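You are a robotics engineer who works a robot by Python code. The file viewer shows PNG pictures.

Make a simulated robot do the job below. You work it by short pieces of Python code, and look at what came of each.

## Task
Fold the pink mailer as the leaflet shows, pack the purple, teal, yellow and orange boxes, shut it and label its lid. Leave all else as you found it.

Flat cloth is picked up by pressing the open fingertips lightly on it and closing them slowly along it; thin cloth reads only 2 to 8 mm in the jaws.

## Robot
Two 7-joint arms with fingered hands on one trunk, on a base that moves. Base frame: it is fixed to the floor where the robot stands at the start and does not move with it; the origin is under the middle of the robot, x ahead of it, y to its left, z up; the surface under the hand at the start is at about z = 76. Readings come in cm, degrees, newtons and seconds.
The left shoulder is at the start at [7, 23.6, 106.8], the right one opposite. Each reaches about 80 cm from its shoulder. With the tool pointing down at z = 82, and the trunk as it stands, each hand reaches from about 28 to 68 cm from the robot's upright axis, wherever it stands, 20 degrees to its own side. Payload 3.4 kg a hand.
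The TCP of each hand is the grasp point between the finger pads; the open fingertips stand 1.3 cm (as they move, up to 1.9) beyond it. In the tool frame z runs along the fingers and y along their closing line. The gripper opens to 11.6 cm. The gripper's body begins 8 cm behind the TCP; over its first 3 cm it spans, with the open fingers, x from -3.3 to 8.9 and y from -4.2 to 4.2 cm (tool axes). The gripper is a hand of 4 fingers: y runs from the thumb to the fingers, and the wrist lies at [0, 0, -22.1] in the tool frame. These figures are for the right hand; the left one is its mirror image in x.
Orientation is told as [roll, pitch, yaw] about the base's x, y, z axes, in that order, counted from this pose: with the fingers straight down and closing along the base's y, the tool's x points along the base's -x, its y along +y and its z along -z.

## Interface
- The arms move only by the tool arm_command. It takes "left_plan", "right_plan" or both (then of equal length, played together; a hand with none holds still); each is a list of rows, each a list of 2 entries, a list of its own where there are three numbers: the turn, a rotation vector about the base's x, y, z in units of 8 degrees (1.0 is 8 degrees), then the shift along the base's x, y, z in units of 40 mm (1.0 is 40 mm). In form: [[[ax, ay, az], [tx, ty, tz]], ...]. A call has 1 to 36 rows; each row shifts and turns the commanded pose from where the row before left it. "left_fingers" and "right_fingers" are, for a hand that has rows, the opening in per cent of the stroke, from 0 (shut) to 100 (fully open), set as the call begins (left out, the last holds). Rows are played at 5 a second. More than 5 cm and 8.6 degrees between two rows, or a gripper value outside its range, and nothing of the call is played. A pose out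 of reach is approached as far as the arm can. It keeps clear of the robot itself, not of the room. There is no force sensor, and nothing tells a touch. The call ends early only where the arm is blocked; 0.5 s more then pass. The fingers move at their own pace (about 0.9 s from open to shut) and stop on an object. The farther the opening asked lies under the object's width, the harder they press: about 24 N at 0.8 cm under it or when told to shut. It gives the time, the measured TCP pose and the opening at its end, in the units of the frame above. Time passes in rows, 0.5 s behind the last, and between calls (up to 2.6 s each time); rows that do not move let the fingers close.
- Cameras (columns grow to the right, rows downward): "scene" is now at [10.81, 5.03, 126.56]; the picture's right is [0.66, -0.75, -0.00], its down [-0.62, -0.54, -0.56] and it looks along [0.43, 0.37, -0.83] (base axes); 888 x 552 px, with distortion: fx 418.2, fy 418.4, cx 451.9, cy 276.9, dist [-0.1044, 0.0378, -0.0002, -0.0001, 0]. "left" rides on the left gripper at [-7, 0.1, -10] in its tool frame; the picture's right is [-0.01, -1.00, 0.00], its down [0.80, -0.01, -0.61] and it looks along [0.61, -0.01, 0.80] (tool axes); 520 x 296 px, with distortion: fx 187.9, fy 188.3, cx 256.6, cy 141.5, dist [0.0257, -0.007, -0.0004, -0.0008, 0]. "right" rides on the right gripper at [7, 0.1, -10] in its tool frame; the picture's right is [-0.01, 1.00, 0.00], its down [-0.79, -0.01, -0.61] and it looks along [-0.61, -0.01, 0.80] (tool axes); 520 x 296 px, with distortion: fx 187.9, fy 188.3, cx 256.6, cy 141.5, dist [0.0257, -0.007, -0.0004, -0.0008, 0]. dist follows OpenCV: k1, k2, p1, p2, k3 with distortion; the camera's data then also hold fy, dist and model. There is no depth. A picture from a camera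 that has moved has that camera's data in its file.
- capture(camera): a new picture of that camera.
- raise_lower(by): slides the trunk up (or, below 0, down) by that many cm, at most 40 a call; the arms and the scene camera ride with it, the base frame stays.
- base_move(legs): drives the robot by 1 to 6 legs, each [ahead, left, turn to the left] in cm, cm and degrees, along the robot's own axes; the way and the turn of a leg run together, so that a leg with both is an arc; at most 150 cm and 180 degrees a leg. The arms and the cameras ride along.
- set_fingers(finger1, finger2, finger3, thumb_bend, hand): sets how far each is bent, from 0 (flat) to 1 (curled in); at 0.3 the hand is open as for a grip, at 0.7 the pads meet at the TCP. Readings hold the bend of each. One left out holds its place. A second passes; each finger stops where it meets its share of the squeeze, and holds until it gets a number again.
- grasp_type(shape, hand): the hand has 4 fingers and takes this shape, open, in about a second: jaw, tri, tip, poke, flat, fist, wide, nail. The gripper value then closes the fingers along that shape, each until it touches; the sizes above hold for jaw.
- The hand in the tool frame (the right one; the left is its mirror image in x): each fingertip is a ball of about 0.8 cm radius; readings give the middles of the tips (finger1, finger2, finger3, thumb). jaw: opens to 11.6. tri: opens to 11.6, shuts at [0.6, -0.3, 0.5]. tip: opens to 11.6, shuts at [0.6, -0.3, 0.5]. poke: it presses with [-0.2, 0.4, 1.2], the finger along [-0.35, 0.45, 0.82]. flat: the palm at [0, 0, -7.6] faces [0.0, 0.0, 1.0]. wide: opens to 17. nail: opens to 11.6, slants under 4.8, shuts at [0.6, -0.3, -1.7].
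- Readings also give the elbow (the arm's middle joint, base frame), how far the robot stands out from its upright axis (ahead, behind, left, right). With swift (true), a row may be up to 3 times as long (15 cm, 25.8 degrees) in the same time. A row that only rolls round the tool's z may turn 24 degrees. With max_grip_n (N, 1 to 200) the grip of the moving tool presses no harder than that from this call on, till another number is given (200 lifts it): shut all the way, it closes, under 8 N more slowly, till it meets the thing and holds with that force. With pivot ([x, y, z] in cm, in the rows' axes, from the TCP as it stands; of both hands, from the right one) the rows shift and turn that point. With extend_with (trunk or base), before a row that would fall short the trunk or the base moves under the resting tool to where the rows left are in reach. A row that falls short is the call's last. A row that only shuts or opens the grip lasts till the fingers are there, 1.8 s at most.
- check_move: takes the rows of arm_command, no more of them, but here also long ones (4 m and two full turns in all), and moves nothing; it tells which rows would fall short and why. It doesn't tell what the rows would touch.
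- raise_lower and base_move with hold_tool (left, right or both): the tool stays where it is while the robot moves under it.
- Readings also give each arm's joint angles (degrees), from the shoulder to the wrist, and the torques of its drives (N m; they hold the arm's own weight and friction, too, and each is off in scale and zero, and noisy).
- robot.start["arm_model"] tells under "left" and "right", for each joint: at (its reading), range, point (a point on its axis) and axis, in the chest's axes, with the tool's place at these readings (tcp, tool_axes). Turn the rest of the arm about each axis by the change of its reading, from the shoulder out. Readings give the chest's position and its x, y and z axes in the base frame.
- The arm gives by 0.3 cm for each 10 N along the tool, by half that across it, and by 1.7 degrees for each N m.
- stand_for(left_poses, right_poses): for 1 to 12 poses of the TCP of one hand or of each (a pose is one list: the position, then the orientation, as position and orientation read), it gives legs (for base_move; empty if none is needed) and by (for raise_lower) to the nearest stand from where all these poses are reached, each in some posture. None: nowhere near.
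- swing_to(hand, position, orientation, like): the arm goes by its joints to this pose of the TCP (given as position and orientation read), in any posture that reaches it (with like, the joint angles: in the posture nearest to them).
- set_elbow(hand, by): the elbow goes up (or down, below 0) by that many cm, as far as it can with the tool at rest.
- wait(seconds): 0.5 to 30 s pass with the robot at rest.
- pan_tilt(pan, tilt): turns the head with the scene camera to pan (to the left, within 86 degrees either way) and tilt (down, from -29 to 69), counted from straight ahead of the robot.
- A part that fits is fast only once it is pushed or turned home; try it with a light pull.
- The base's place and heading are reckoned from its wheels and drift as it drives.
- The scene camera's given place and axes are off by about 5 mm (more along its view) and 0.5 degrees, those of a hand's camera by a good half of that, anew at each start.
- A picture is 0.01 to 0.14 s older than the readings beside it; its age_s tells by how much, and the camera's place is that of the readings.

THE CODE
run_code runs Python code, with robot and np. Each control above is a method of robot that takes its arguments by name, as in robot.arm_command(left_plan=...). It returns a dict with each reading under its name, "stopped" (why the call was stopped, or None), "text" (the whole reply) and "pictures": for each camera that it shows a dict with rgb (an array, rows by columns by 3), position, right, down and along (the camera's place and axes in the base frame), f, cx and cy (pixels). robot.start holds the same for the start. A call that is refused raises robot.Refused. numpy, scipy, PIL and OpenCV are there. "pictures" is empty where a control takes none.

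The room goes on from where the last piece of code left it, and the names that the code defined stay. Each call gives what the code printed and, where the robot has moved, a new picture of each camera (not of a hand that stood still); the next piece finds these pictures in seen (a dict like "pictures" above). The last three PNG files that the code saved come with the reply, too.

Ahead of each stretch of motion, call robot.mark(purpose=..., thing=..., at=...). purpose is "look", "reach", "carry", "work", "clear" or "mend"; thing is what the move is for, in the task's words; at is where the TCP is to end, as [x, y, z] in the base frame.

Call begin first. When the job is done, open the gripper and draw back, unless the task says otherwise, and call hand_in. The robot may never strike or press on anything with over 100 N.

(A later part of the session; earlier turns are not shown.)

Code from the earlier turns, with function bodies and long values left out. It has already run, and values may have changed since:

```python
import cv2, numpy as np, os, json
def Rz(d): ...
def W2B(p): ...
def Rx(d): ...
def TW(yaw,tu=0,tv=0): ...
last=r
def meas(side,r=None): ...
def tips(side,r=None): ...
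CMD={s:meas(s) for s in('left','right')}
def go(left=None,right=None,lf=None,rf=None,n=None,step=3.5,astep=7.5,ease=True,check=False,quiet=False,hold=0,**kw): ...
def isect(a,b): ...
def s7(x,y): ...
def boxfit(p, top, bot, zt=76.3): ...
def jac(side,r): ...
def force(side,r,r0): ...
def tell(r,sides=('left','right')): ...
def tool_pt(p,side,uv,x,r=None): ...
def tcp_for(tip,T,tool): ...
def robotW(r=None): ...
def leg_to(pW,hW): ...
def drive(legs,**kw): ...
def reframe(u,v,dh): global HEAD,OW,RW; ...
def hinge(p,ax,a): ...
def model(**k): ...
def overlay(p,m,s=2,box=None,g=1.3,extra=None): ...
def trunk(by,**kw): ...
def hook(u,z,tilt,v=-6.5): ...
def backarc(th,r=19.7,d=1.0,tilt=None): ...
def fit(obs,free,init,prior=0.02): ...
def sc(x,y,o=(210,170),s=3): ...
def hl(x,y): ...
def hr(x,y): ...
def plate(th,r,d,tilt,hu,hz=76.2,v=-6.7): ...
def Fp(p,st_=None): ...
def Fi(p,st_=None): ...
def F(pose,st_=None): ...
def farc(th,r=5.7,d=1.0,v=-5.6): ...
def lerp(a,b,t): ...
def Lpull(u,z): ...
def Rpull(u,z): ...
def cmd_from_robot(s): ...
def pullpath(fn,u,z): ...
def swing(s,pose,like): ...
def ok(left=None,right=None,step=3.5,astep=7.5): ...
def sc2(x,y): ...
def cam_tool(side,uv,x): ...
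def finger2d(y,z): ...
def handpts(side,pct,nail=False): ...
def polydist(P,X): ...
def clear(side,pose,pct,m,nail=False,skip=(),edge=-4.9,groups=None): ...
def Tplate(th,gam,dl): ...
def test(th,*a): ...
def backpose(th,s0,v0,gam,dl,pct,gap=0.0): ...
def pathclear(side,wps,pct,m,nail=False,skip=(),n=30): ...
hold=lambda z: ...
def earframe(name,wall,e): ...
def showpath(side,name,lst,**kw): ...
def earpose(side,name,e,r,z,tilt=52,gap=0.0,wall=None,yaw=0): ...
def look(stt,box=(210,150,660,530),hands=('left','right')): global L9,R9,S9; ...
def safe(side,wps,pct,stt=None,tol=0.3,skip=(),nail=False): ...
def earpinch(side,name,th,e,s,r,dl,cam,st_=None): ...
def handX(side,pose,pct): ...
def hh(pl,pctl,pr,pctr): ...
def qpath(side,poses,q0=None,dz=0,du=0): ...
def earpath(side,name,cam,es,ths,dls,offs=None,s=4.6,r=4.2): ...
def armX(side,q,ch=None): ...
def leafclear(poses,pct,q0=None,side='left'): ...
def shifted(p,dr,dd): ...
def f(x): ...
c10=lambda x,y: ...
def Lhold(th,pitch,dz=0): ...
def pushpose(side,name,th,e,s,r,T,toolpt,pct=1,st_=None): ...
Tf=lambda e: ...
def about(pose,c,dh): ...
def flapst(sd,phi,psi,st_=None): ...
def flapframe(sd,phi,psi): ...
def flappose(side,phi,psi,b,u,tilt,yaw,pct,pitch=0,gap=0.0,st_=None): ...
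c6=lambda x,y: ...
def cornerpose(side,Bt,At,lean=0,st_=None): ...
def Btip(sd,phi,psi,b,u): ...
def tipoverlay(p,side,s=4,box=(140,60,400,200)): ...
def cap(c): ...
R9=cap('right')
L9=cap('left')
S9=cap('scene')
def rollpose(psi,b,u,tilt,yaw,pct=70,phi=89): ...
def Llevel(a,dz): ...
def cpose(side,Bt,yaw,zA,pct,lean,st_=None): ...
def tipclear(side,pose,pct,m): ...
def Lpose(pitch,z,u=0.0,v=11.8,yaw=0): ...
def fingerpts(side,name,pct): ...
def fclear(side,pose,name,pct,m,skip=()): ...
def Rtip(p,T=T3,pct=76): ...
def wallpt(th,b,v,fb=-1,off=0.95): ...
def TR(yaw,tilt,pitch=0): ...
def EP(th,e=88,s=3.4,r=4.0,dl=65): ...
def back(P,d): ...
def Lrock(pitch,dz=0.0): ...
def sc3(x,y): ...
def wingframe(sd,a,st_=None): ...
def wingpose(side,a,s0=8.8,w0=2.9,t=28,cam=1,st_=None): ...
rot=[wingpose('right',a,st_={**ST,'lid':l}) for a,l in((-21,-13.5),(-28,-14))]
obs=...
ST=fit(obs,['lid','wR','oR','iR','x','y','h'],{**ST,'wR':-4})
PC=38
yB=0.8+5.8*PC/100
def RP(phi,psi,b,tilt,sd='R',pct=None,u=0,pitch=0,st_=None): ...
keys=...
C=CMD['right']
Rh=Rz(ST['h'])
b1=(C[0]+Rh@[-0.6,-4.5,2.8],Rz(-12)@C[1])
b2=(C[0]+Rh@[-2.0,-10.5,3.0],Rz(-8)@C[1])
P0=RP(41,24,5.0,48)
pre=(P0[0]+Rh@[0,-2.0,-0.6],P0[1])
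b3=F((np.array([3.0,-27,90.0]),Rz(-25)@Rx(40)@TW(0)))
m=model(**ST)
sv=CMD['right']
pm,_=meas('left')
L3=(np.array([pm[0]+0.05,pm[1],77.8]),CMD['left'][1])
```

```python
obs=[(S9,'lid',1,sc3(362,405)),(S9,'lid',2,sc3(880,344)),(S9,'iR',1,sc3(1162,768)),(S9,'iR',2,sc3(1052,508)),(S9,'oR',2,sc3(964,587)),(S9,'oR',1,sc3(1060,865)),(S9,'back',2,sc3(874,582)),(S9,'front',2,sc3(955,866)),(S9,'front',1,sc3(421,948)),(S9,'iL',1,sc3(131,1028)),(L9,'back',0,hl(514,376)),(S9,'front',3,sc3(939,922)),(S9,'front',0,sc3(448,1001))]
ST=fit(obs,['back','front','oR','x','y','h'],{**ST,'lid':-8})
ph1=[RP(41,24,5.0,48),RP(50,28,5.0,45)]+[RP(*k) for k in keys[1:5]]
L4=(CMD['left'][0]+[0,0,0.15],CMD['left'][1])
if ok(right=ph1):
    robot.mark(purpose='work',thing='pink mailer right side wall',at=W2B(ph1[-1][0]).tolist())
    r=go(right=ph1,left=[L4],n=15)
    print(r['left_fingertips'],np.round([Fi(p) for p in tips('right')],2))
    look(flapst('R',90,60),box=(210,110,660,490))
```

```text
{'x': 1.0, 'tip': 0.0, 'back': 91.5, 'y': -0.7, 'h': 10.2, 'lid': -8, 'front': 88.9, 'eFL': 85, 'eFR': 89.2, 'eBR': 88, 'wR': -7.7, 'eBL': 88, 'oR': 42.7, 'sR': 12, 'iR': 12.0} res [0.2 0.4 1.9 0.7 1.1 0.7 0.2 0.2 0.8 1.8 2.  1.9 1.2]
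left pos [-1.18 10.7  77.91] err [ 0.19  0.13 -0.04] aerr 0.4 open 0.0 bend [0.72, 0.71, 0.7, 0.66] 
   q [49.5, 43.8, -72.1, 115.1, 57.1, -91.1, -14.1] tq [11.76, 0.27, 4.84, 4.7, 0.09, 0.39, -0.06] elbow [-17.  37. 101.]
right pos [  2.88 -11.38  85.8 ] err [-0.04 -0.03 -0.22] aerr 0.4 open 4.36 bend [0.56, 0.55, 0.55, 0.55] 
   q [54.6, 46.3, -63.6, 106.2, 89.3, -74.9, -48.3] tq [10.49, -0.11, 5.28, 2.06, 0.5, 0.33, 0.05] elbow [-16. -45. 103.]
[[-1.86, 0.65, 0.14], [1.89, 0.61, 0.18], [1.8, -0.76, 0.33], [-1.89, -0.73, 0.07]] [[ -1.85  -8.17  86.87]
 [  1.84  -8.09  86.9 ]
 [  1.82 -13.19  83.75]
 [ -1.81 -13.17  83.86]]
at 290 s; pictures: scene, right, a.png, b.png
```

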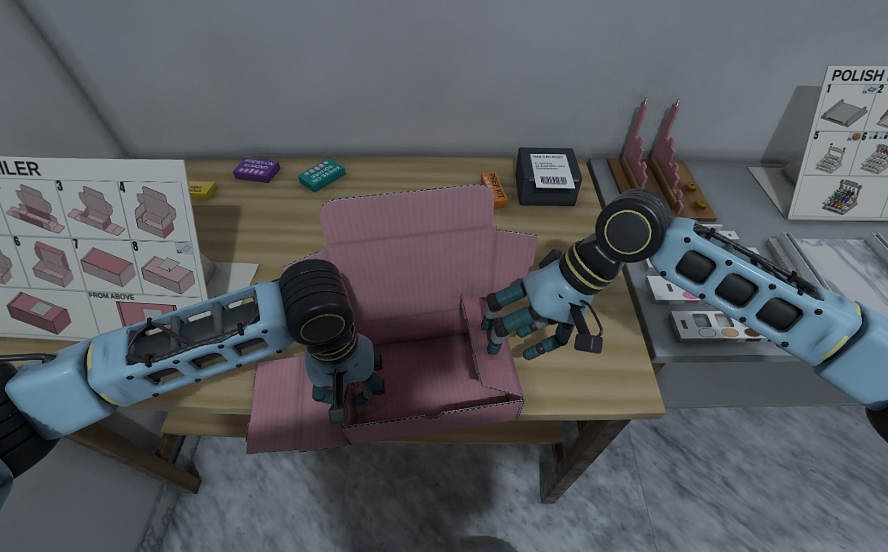

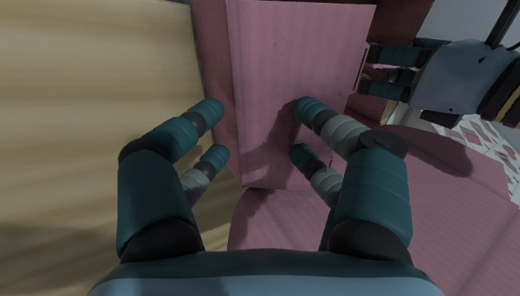

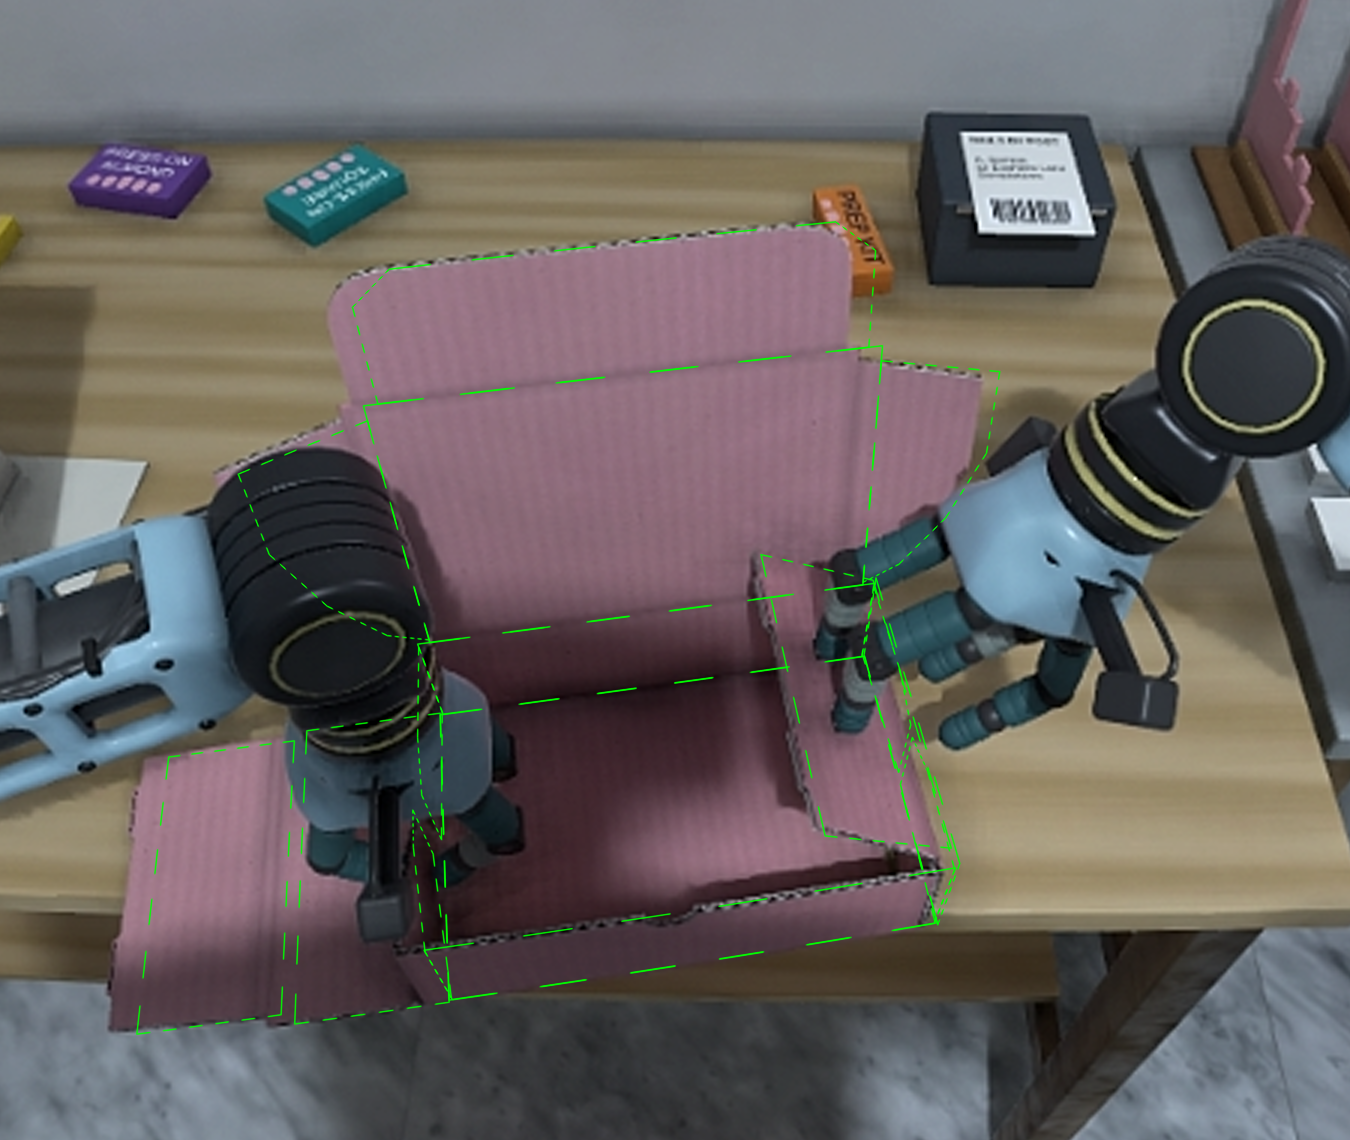

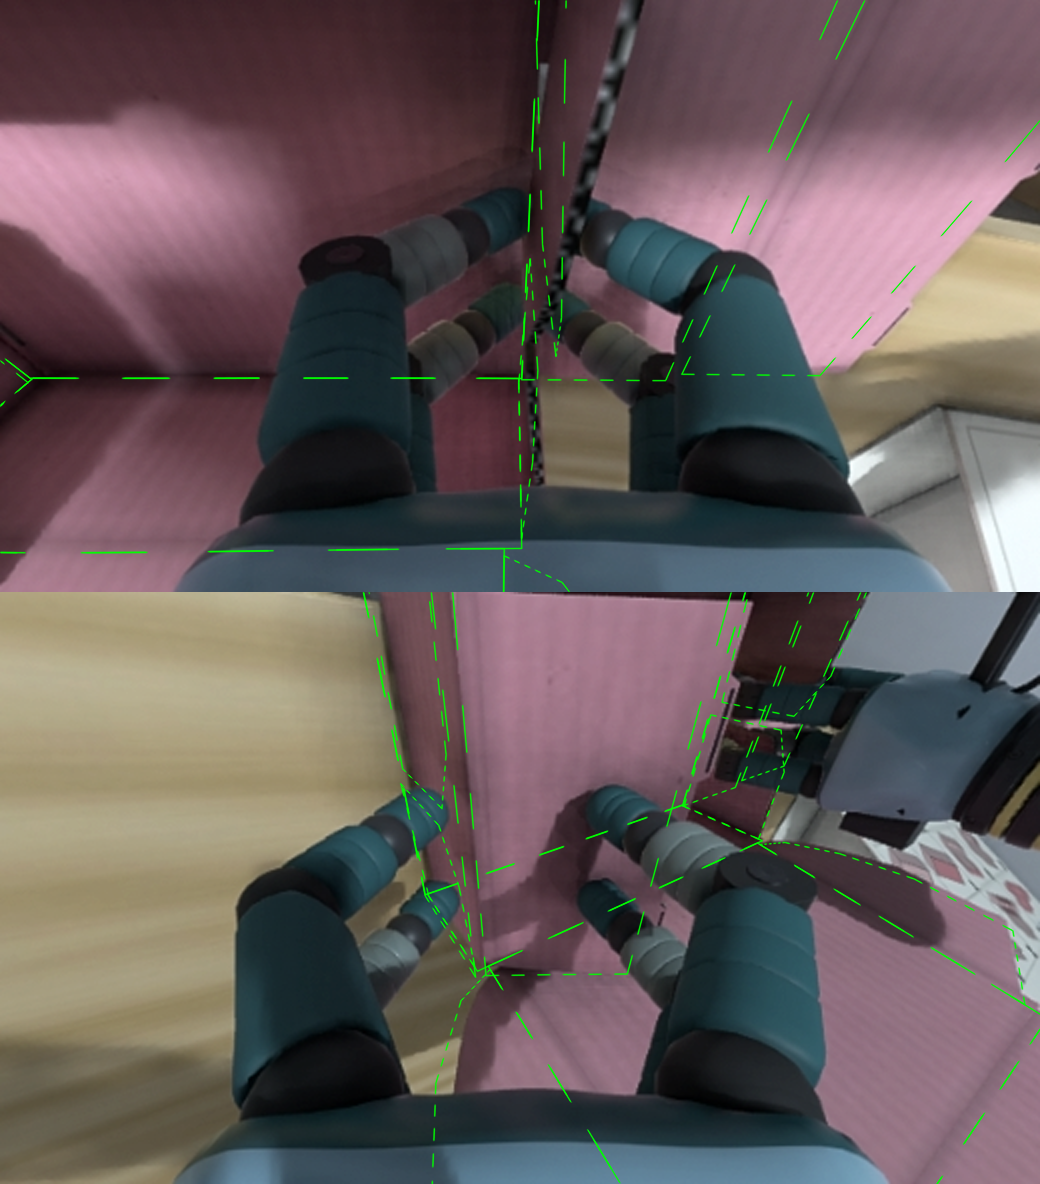

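```python
obs=[(S9,'lid',1,sc3(341,405)),(S9,'lid',2,sc3(860,346)),(S9,'front',2,sc3(937,872)),(S9,'front',1,sc3(398,950)),(S9,'iL',1,sc3(108,1031)),(S9,'front',3,sc3(920,922)),(S9,'front',0,sc3(426,1003)),(S9,'iR',1,sc3(824,831)),(S9,'iR',2,sc3(755,553)),(R9,'iR',1,hr(751,601)),(S9,'iL',2,sc3(143,760))]
ST=fit(obs,['back','front','iR','x','y','h'],{**ST,'oR':90,'sR':28,'iR':28,'eFL':95,'eBL':95})
keys2=[(90,70,4.4,29),(90,80,4.15,27),(90,92,4.05,24),(90,105,4.2,18)]
ph2=[RP(*k) for k in keys2]
print([Fi(p[0]).round(1) for p in [CMD['right']]+ph2])
if ok(right=ph2):
    rb=last
    r=go(right=ph2,n=8)
    print(force('right',r,rb),r['right_fingertips'],np.round([Fi(p) for p in tips('right')],2))
    look(flapst('R',90,105),box=(210,110,660,490))
```

```text
{'x': 1.2, 'tip': 0.0, 'back': 91.9, 'y': 0.2, 'h': 10.6, 'lid': -8, 'front': 86.6, 'eFL': 95, 'eFR': 89.2, 'eBR': 88, 'wR': -7.7, 'eBL': 95, 'oR': 90, 'sR': 28, 'iR': 29.1} res [0.6 0.7 1.4 2.5 4.  1.5 3.1 4.8 3.2 2.2 3. ]
[array([ -0.4, -11.7,  86. ]), array([  0. , -10.4,  85.4]), array([  0. , -10.3,  84.7]), array([  0. , -10.1,  84. ]), array([-0. , -9.9, 83.2])]
right pos [ 3.05 -9.61 83.18] err [ 0.03 -0.09 -0.06] aerr 0.1 open 4.44 bend [0.55, 0.55, 0.55, 0.55] 
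   q [58.8, 37.8, -70.5, 103.8, 77.6, -80.6, -39.5] tq [9.66, -0.41, 4.43, 2.25, 0.46, 0.12, -0.01] elbow [-13. -42. 103.]
[-0.66  0.14 -1.87] [[1.86, 2.96, 0.46], [-1.85, 2.96, 0.43], [-1.87, -3.06, 0.58], [1.92, -3.01, 0.49]] [[ -1.85  -7.03  83.66]
 [  1.86  -7.03  83.69]
 [  1.89 -12.71  81.68]
 [ -1.9  -12.7   81.78]]
at 292 s; pictures: scene, right, a.png, b.png
```

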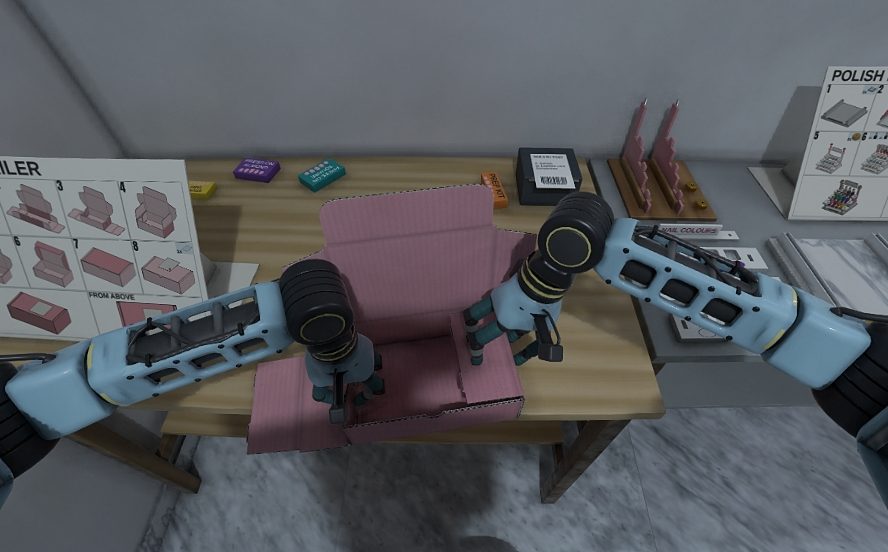

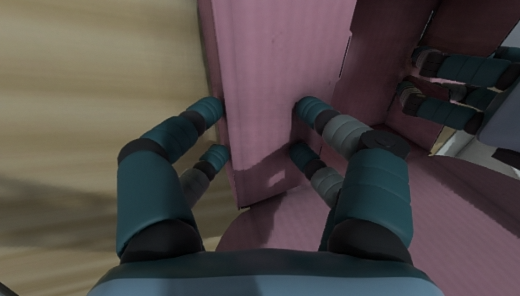

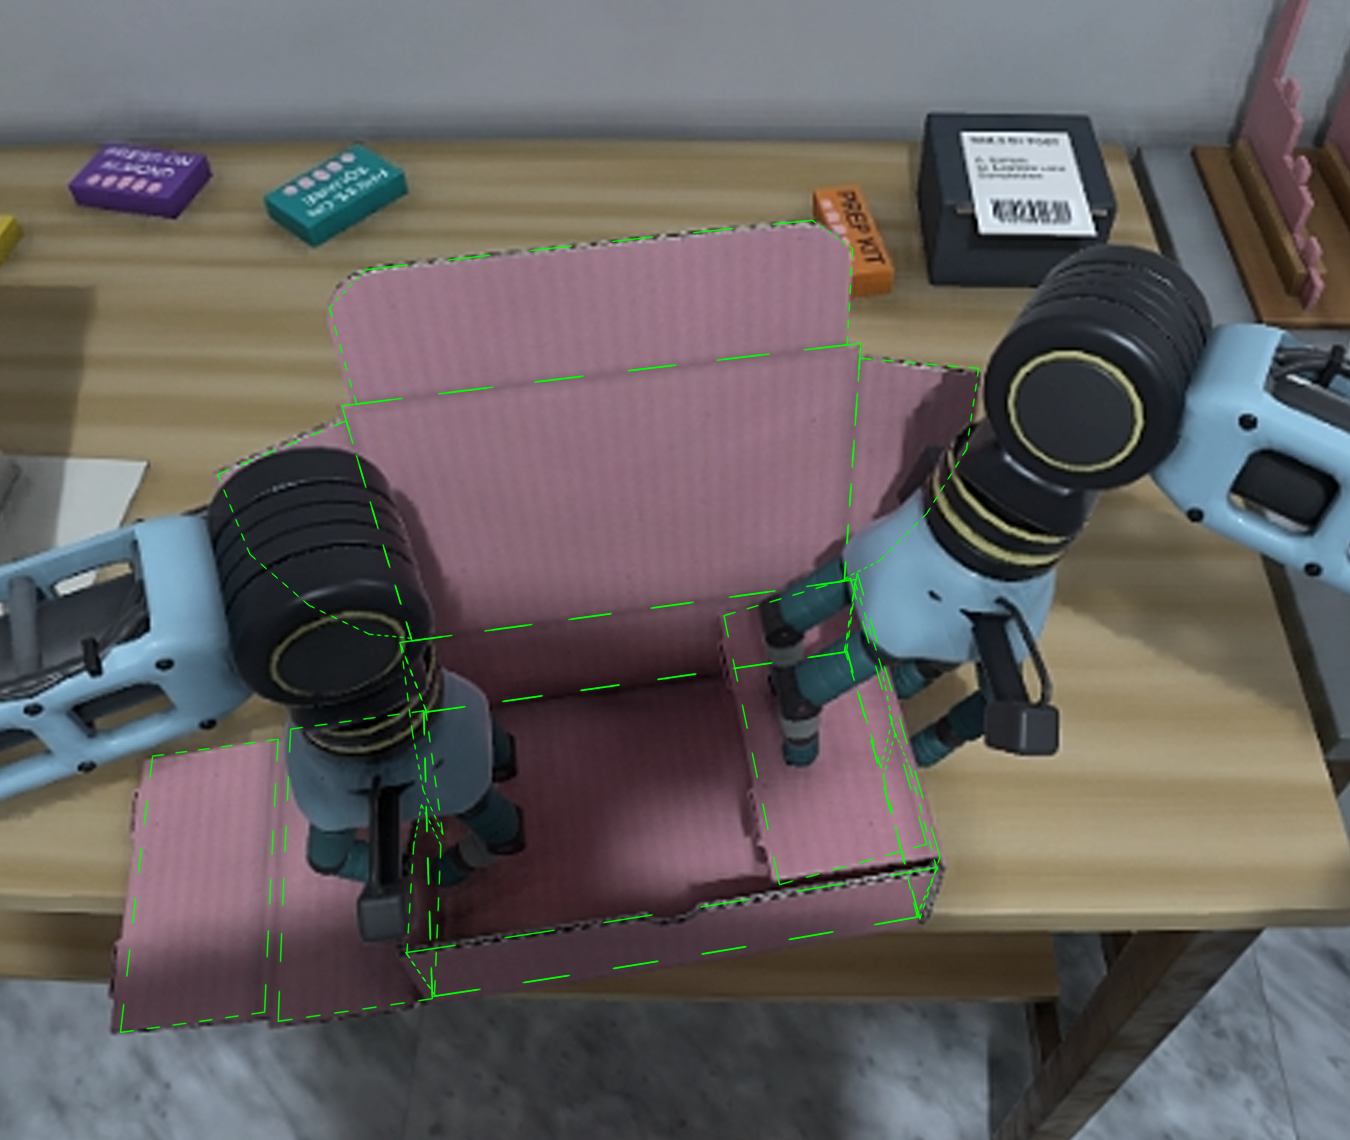

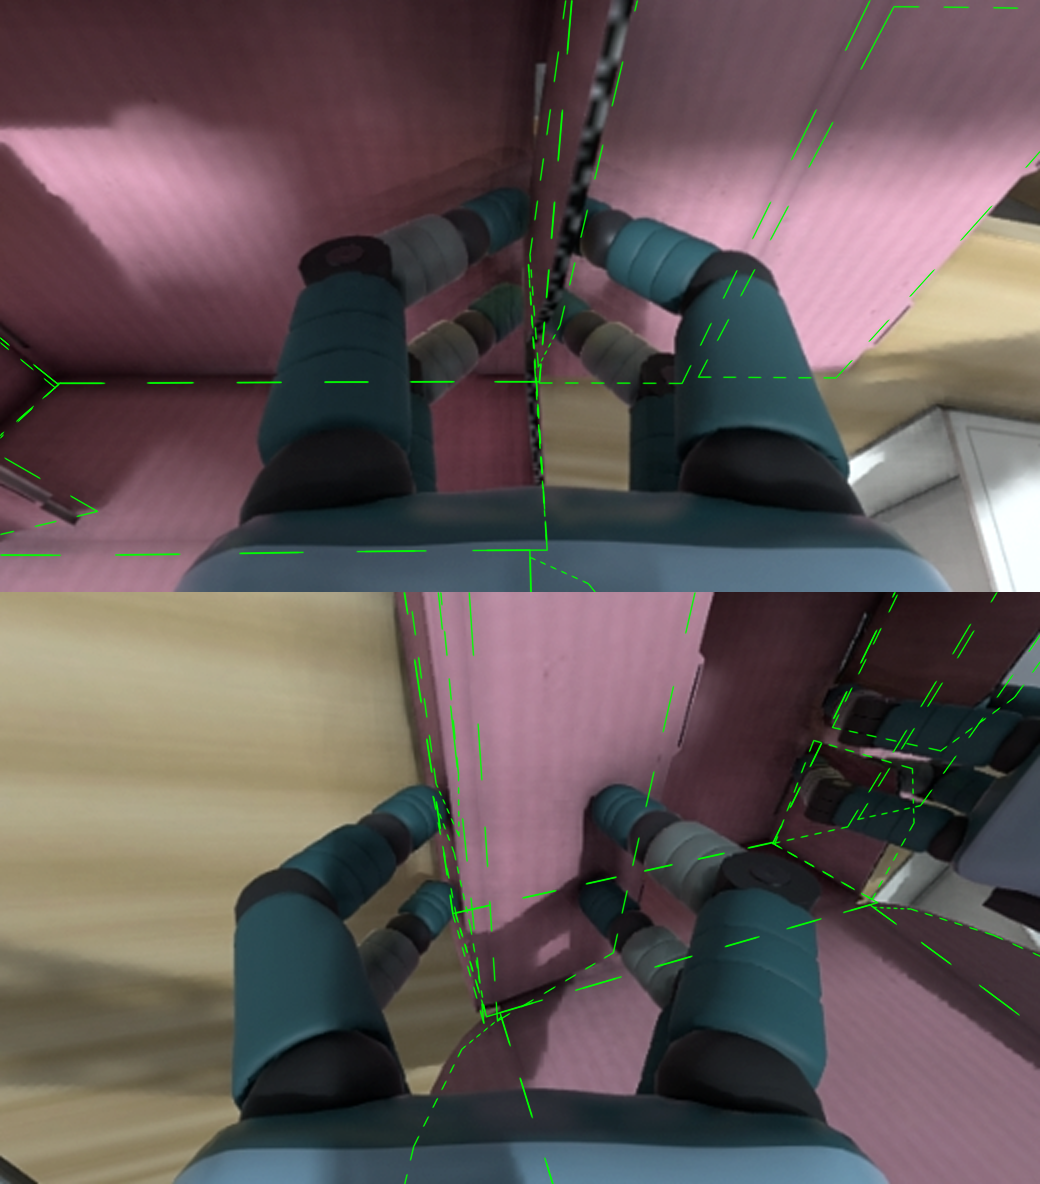

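```python
ph3=[RP(90,120,4.6,11),RP(90,130,5.1,6),RP(90,138,5.6,1)]
print([Fi(p[0]).round(1) for p in ph3],{g:v for g,v in clear('right',ph3[-1],PC,model(**flapst('R',90,138))).items() if v[0]<2},hh(meas('left'),2,ph3[-1],PC))
if ok(right=ph3):
    rb=last
    r=go(right=ph3,n=6)
    print(force('right',r,rb),r['right_fingertips'],np.round([Fi(p) for p in tips('right')],2))
    look(flapst('R',90,138),box=(210,110,660,490))
```

```text
[array([ 0. , -9.7, 82.2]), array([ 0. , -9.6, 81.4]), array([ 0. , -9.6, 80.6])] {'tip+': (0.1, 'iR'), 'mid+': (1.0, 'iR'), 'tip-': (-0.0, 'eBR'), 'mid-': (0.2, 'eBR'), 'prox-': (1.8, 'oR')} 8.8
right pos [ 3.13 -9.25 80.84] err [ 0.17 -0.01  0.22] aerr 0.1 open 4.44 bend [0.55, 0.55, 0.55, 0.55] 
   q [63.4, 27.4, -79.1, 98.9, 67.0, -90.8, -31.0] tq [10.05, -1.75, 4.4, 1.43, 0.27, 0.33, 0.0] elbow [-10. -37. 104.]
[ 1.19  1.27 -0.7 ] [[1.86, 2.96, 0.46], [-1.91, 3.0, 0.32], [-1.91, -2.98, 0.37], [1.92, -3.01, 0.49]] [[ -1.7   -6.68  80.43]
 [  2.07  -6.64  80.57]
 [  2.08 -12.61  80.42]
 [ -1.75 -12.65  80.3 ]]
at 294 s; pictures: scene, right, a.png, b.png
```

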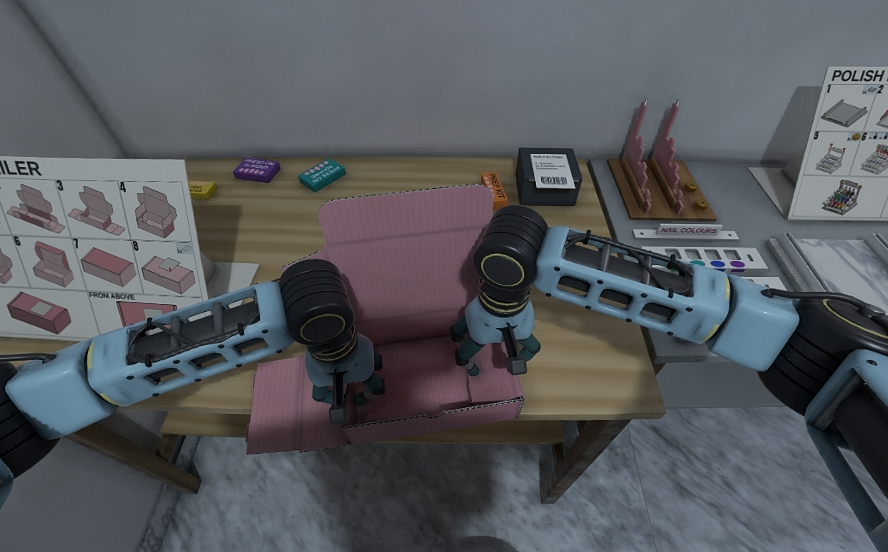

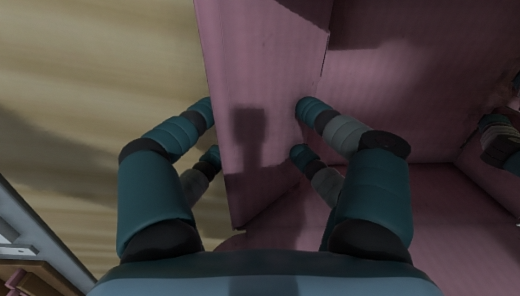

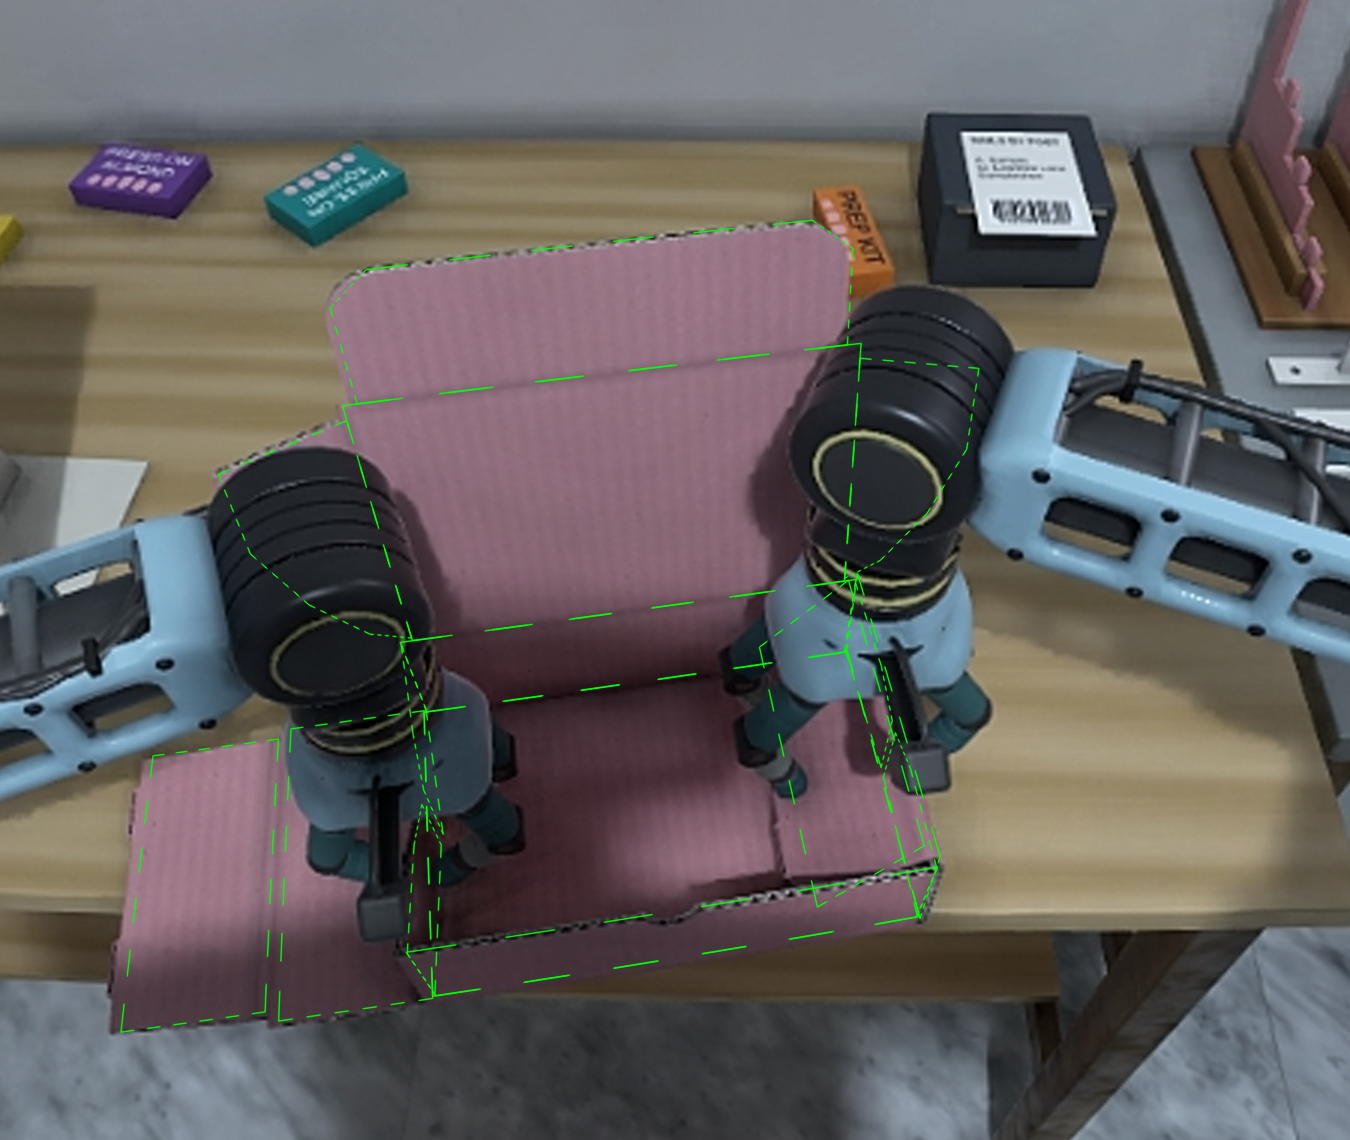

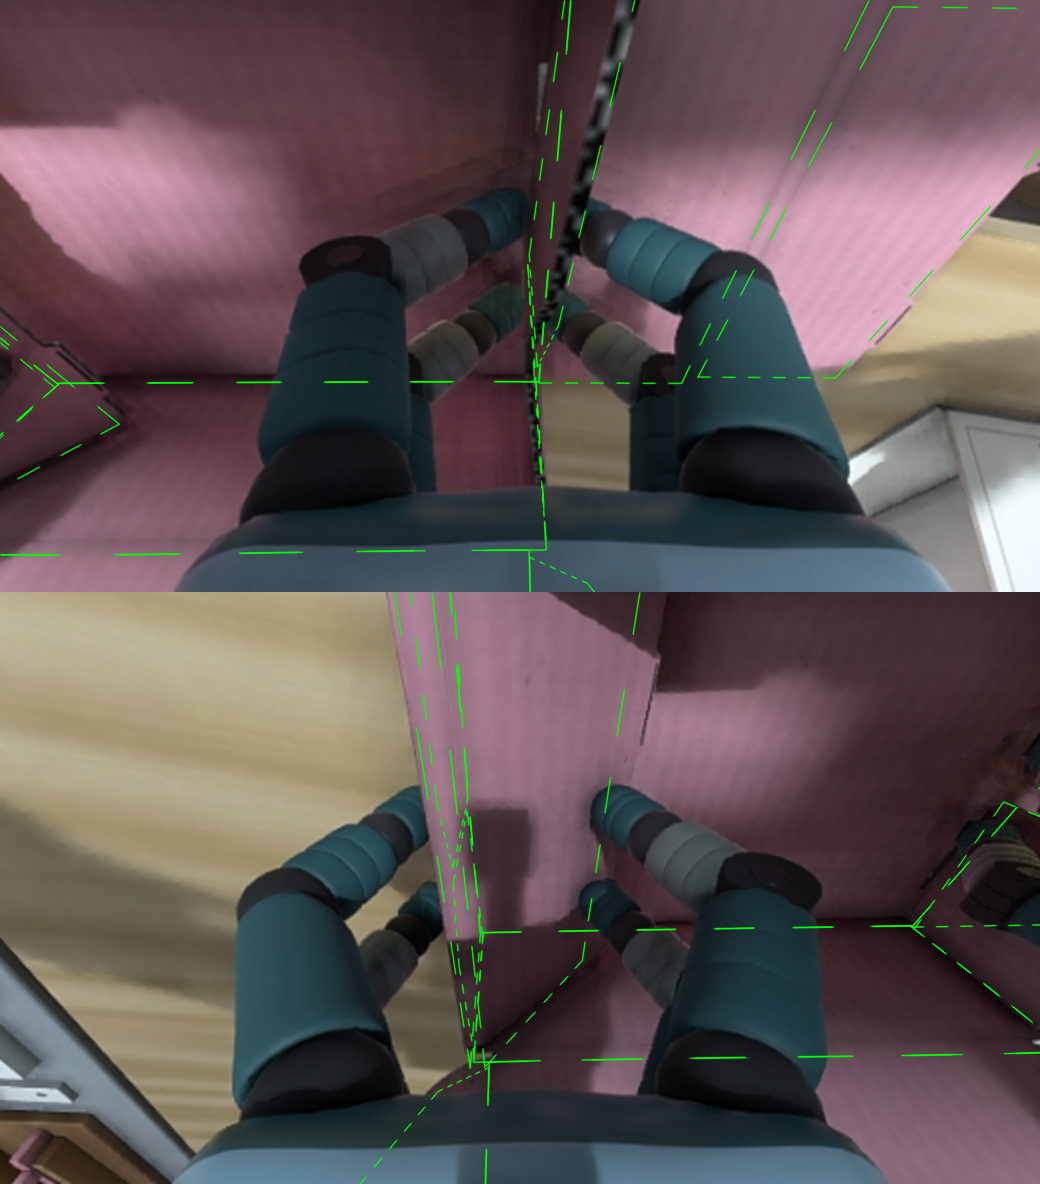

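```python
T0=TW(0)
c1=F((np.array([0,-10.5,80.0]),T0));c2=F((np.array([0,-11.35,79.3]),T0))
if ok(right=[c1,c2]):
    rb=last
    r=go(right=[c1],rf=22,n=1,quiet=True)
    print(r['right_fingertips'])
    r=go(right=[c2],rf=0,n=1,hold=2)
    print(force('right',r,rb),r['right_fingertips'],np.round([Fi(p) for p in tips('right')],2),r['text'][-300:])
    ST.update(oR=90,sR=90,iR=90,eFR=90,eBR=90)
    look(ST,box=(210,110,660,490))
```

```text
[[1.87, 1.28, 0.11], [-1.9, 1.28, 0.08], [-1.92, -1.63, 0.24], [1.84, -1.57, 0.15]]
right pos [  3.39 -10.47  80.32] err [0.11 0.48 1.02] aerr 0.4 open 2.53 bend [0.68, 0.68, 0.66, 0.62] 
   q [63.0, 29.1, -79.3, 99.0, 66.6, -90.2, -32.4] tq [3.81, 4.84, -2.31, -2.04, -0.76, -1.68, -0.07] elbow [-10. -38. 103.]
[  0.57 -10.09 -17.37] [[1.87, 1.28, 0.11], [-1.9, 1.28, 0.08], [-1.95, -1.51, 0.26], [1.9, -1.47, 0.2]] [[ -1.68  -9.62  80.22]
 [  2.09  -9.61  80.25]
 [  2.15 -12.4   80.05]
 [ -1.7  -12.37  80.11]] of: [230.0, -140.0]
trunk travel left (down, up): [-64.9, 29.1]
robot x, y, heading: [-11.97, 2.15, 19.7]
stands out: [48.4, 26.3, 47.6, 40.7]
chest position: [-11.84, 2.1, 114.26]
chest axes: [[0.9396, 0.3423, -0.0003], [-0.3423, 0.9396, -0.0023], [-0.0005, 0.0023, 1.0]]
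head pan, tilt: [0.1, 49.9]
at 296 s; pictures: scene, right, a.png, b.png
```

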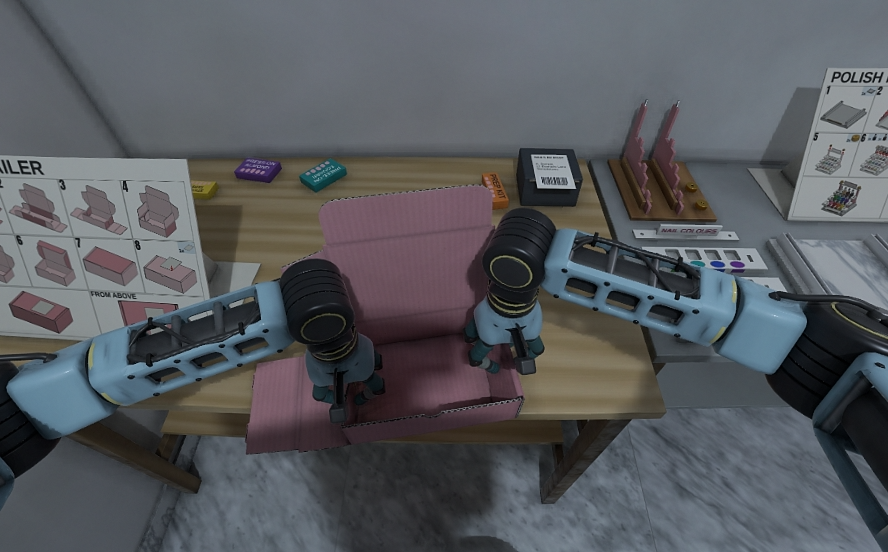

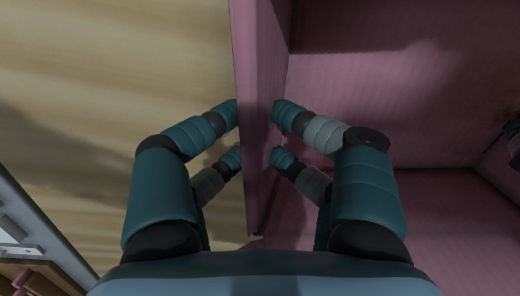

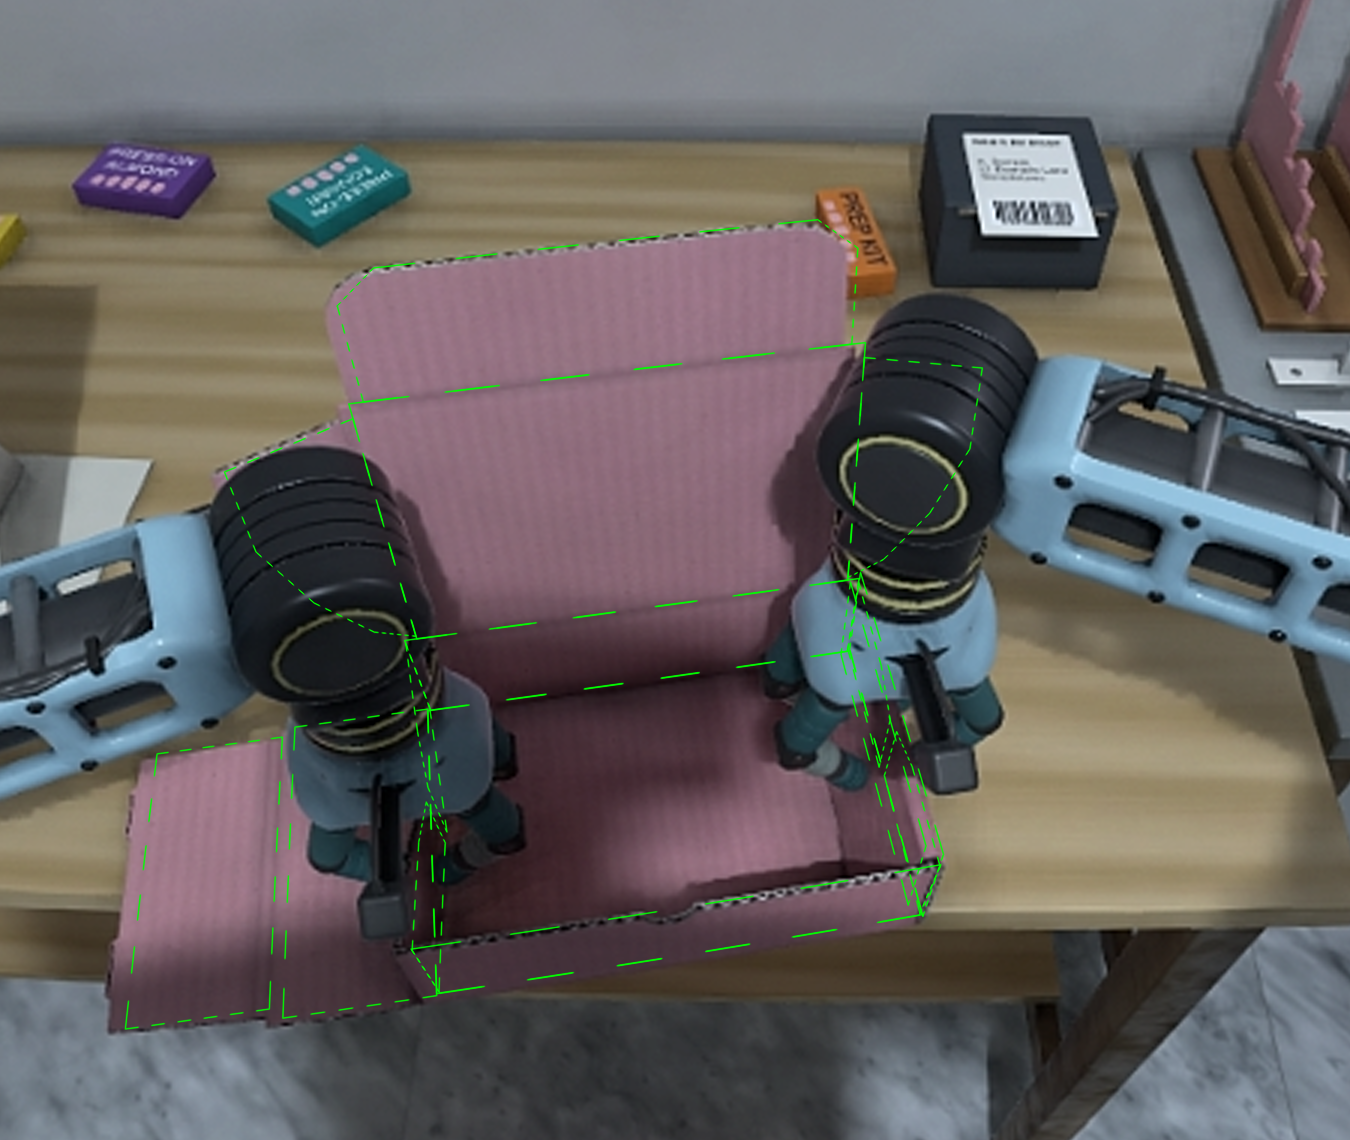

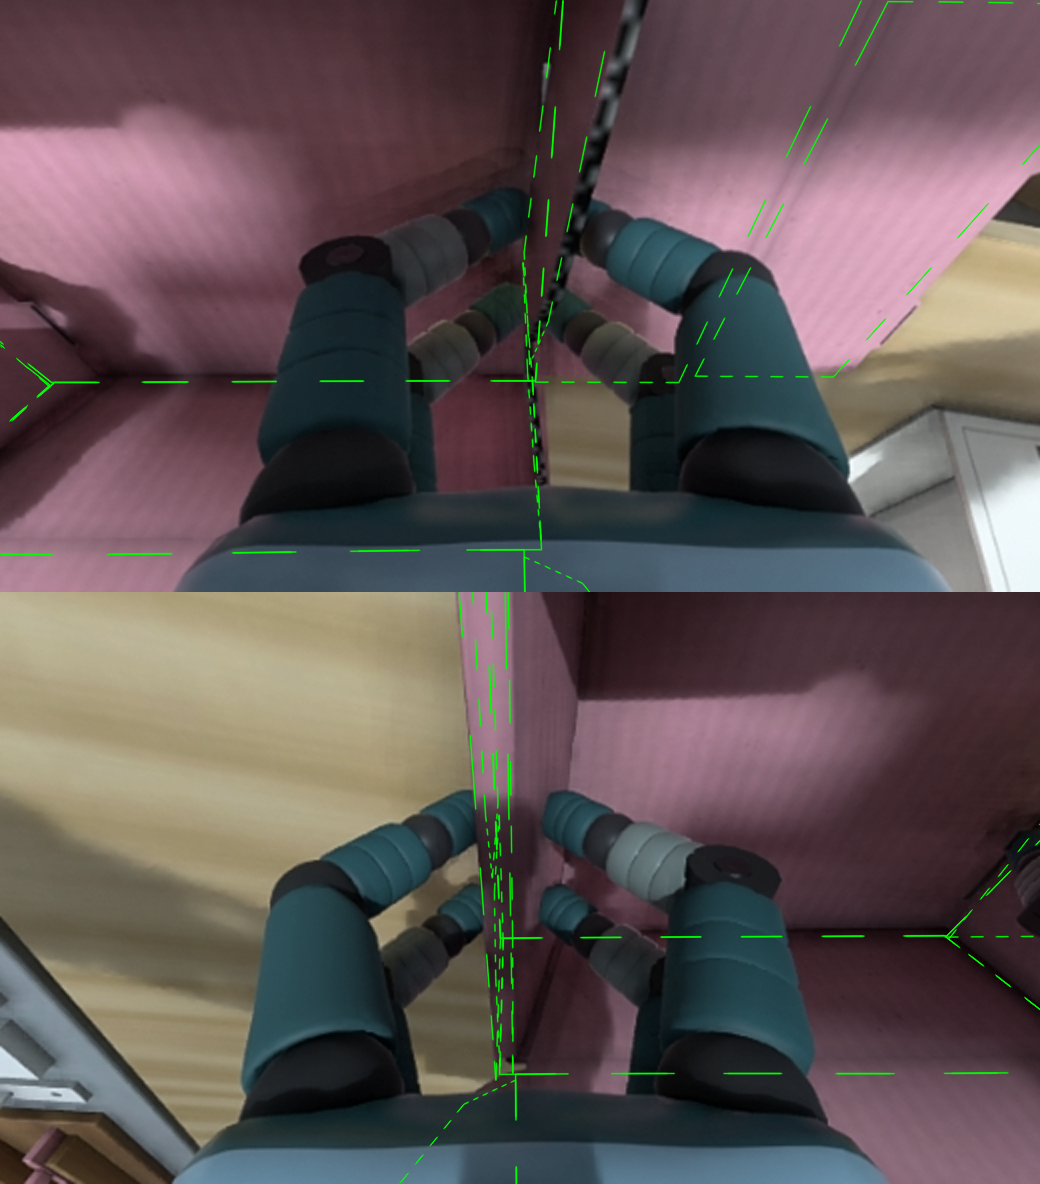

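```python
c3=F((np.array([0.05,-11.25,80.4]),Rx(12)@T0))
if ok(right=[c3]):
    r=go(right=[c3],n=3,hold=2)
    print(force('right',r,rb),r['right_fingertips'],np.round([Fi(p) for p in tips('right')],2))
    look(ST,box=(210,110,660,490))
```

```text
right pos [  3.38 -10.86  80.37] err [ 0.06 -0.01 -0.03] aerr 0.4 open 2.2 bend [0.7, 0.7, 0.7, 0.64] 
   q [58.9, 35.9, -74.1, 101.2, 72.7, -82.3, -38.7] tq [11.04, -0.53, 6.13, 2.97, 0.56, 0.62, -0.02] elbow [-13. -41. 103.]
[-0.5  -0.39  4.74] [[1.91, 0.91, -0.01], [-1.88, 0.88, 0.07], [-1.94, -1.03, 0.0], [1.92, -1.11, 0.01]] [[ -1.8  -10.38  80.58]
 [  1.99 -10.4   80.47]
 [  2.04 -12.28  80.14]
 [ -1.82 -12.36  80.14]]
at 297 s; pictures: scene, right, a.png, b.png
```

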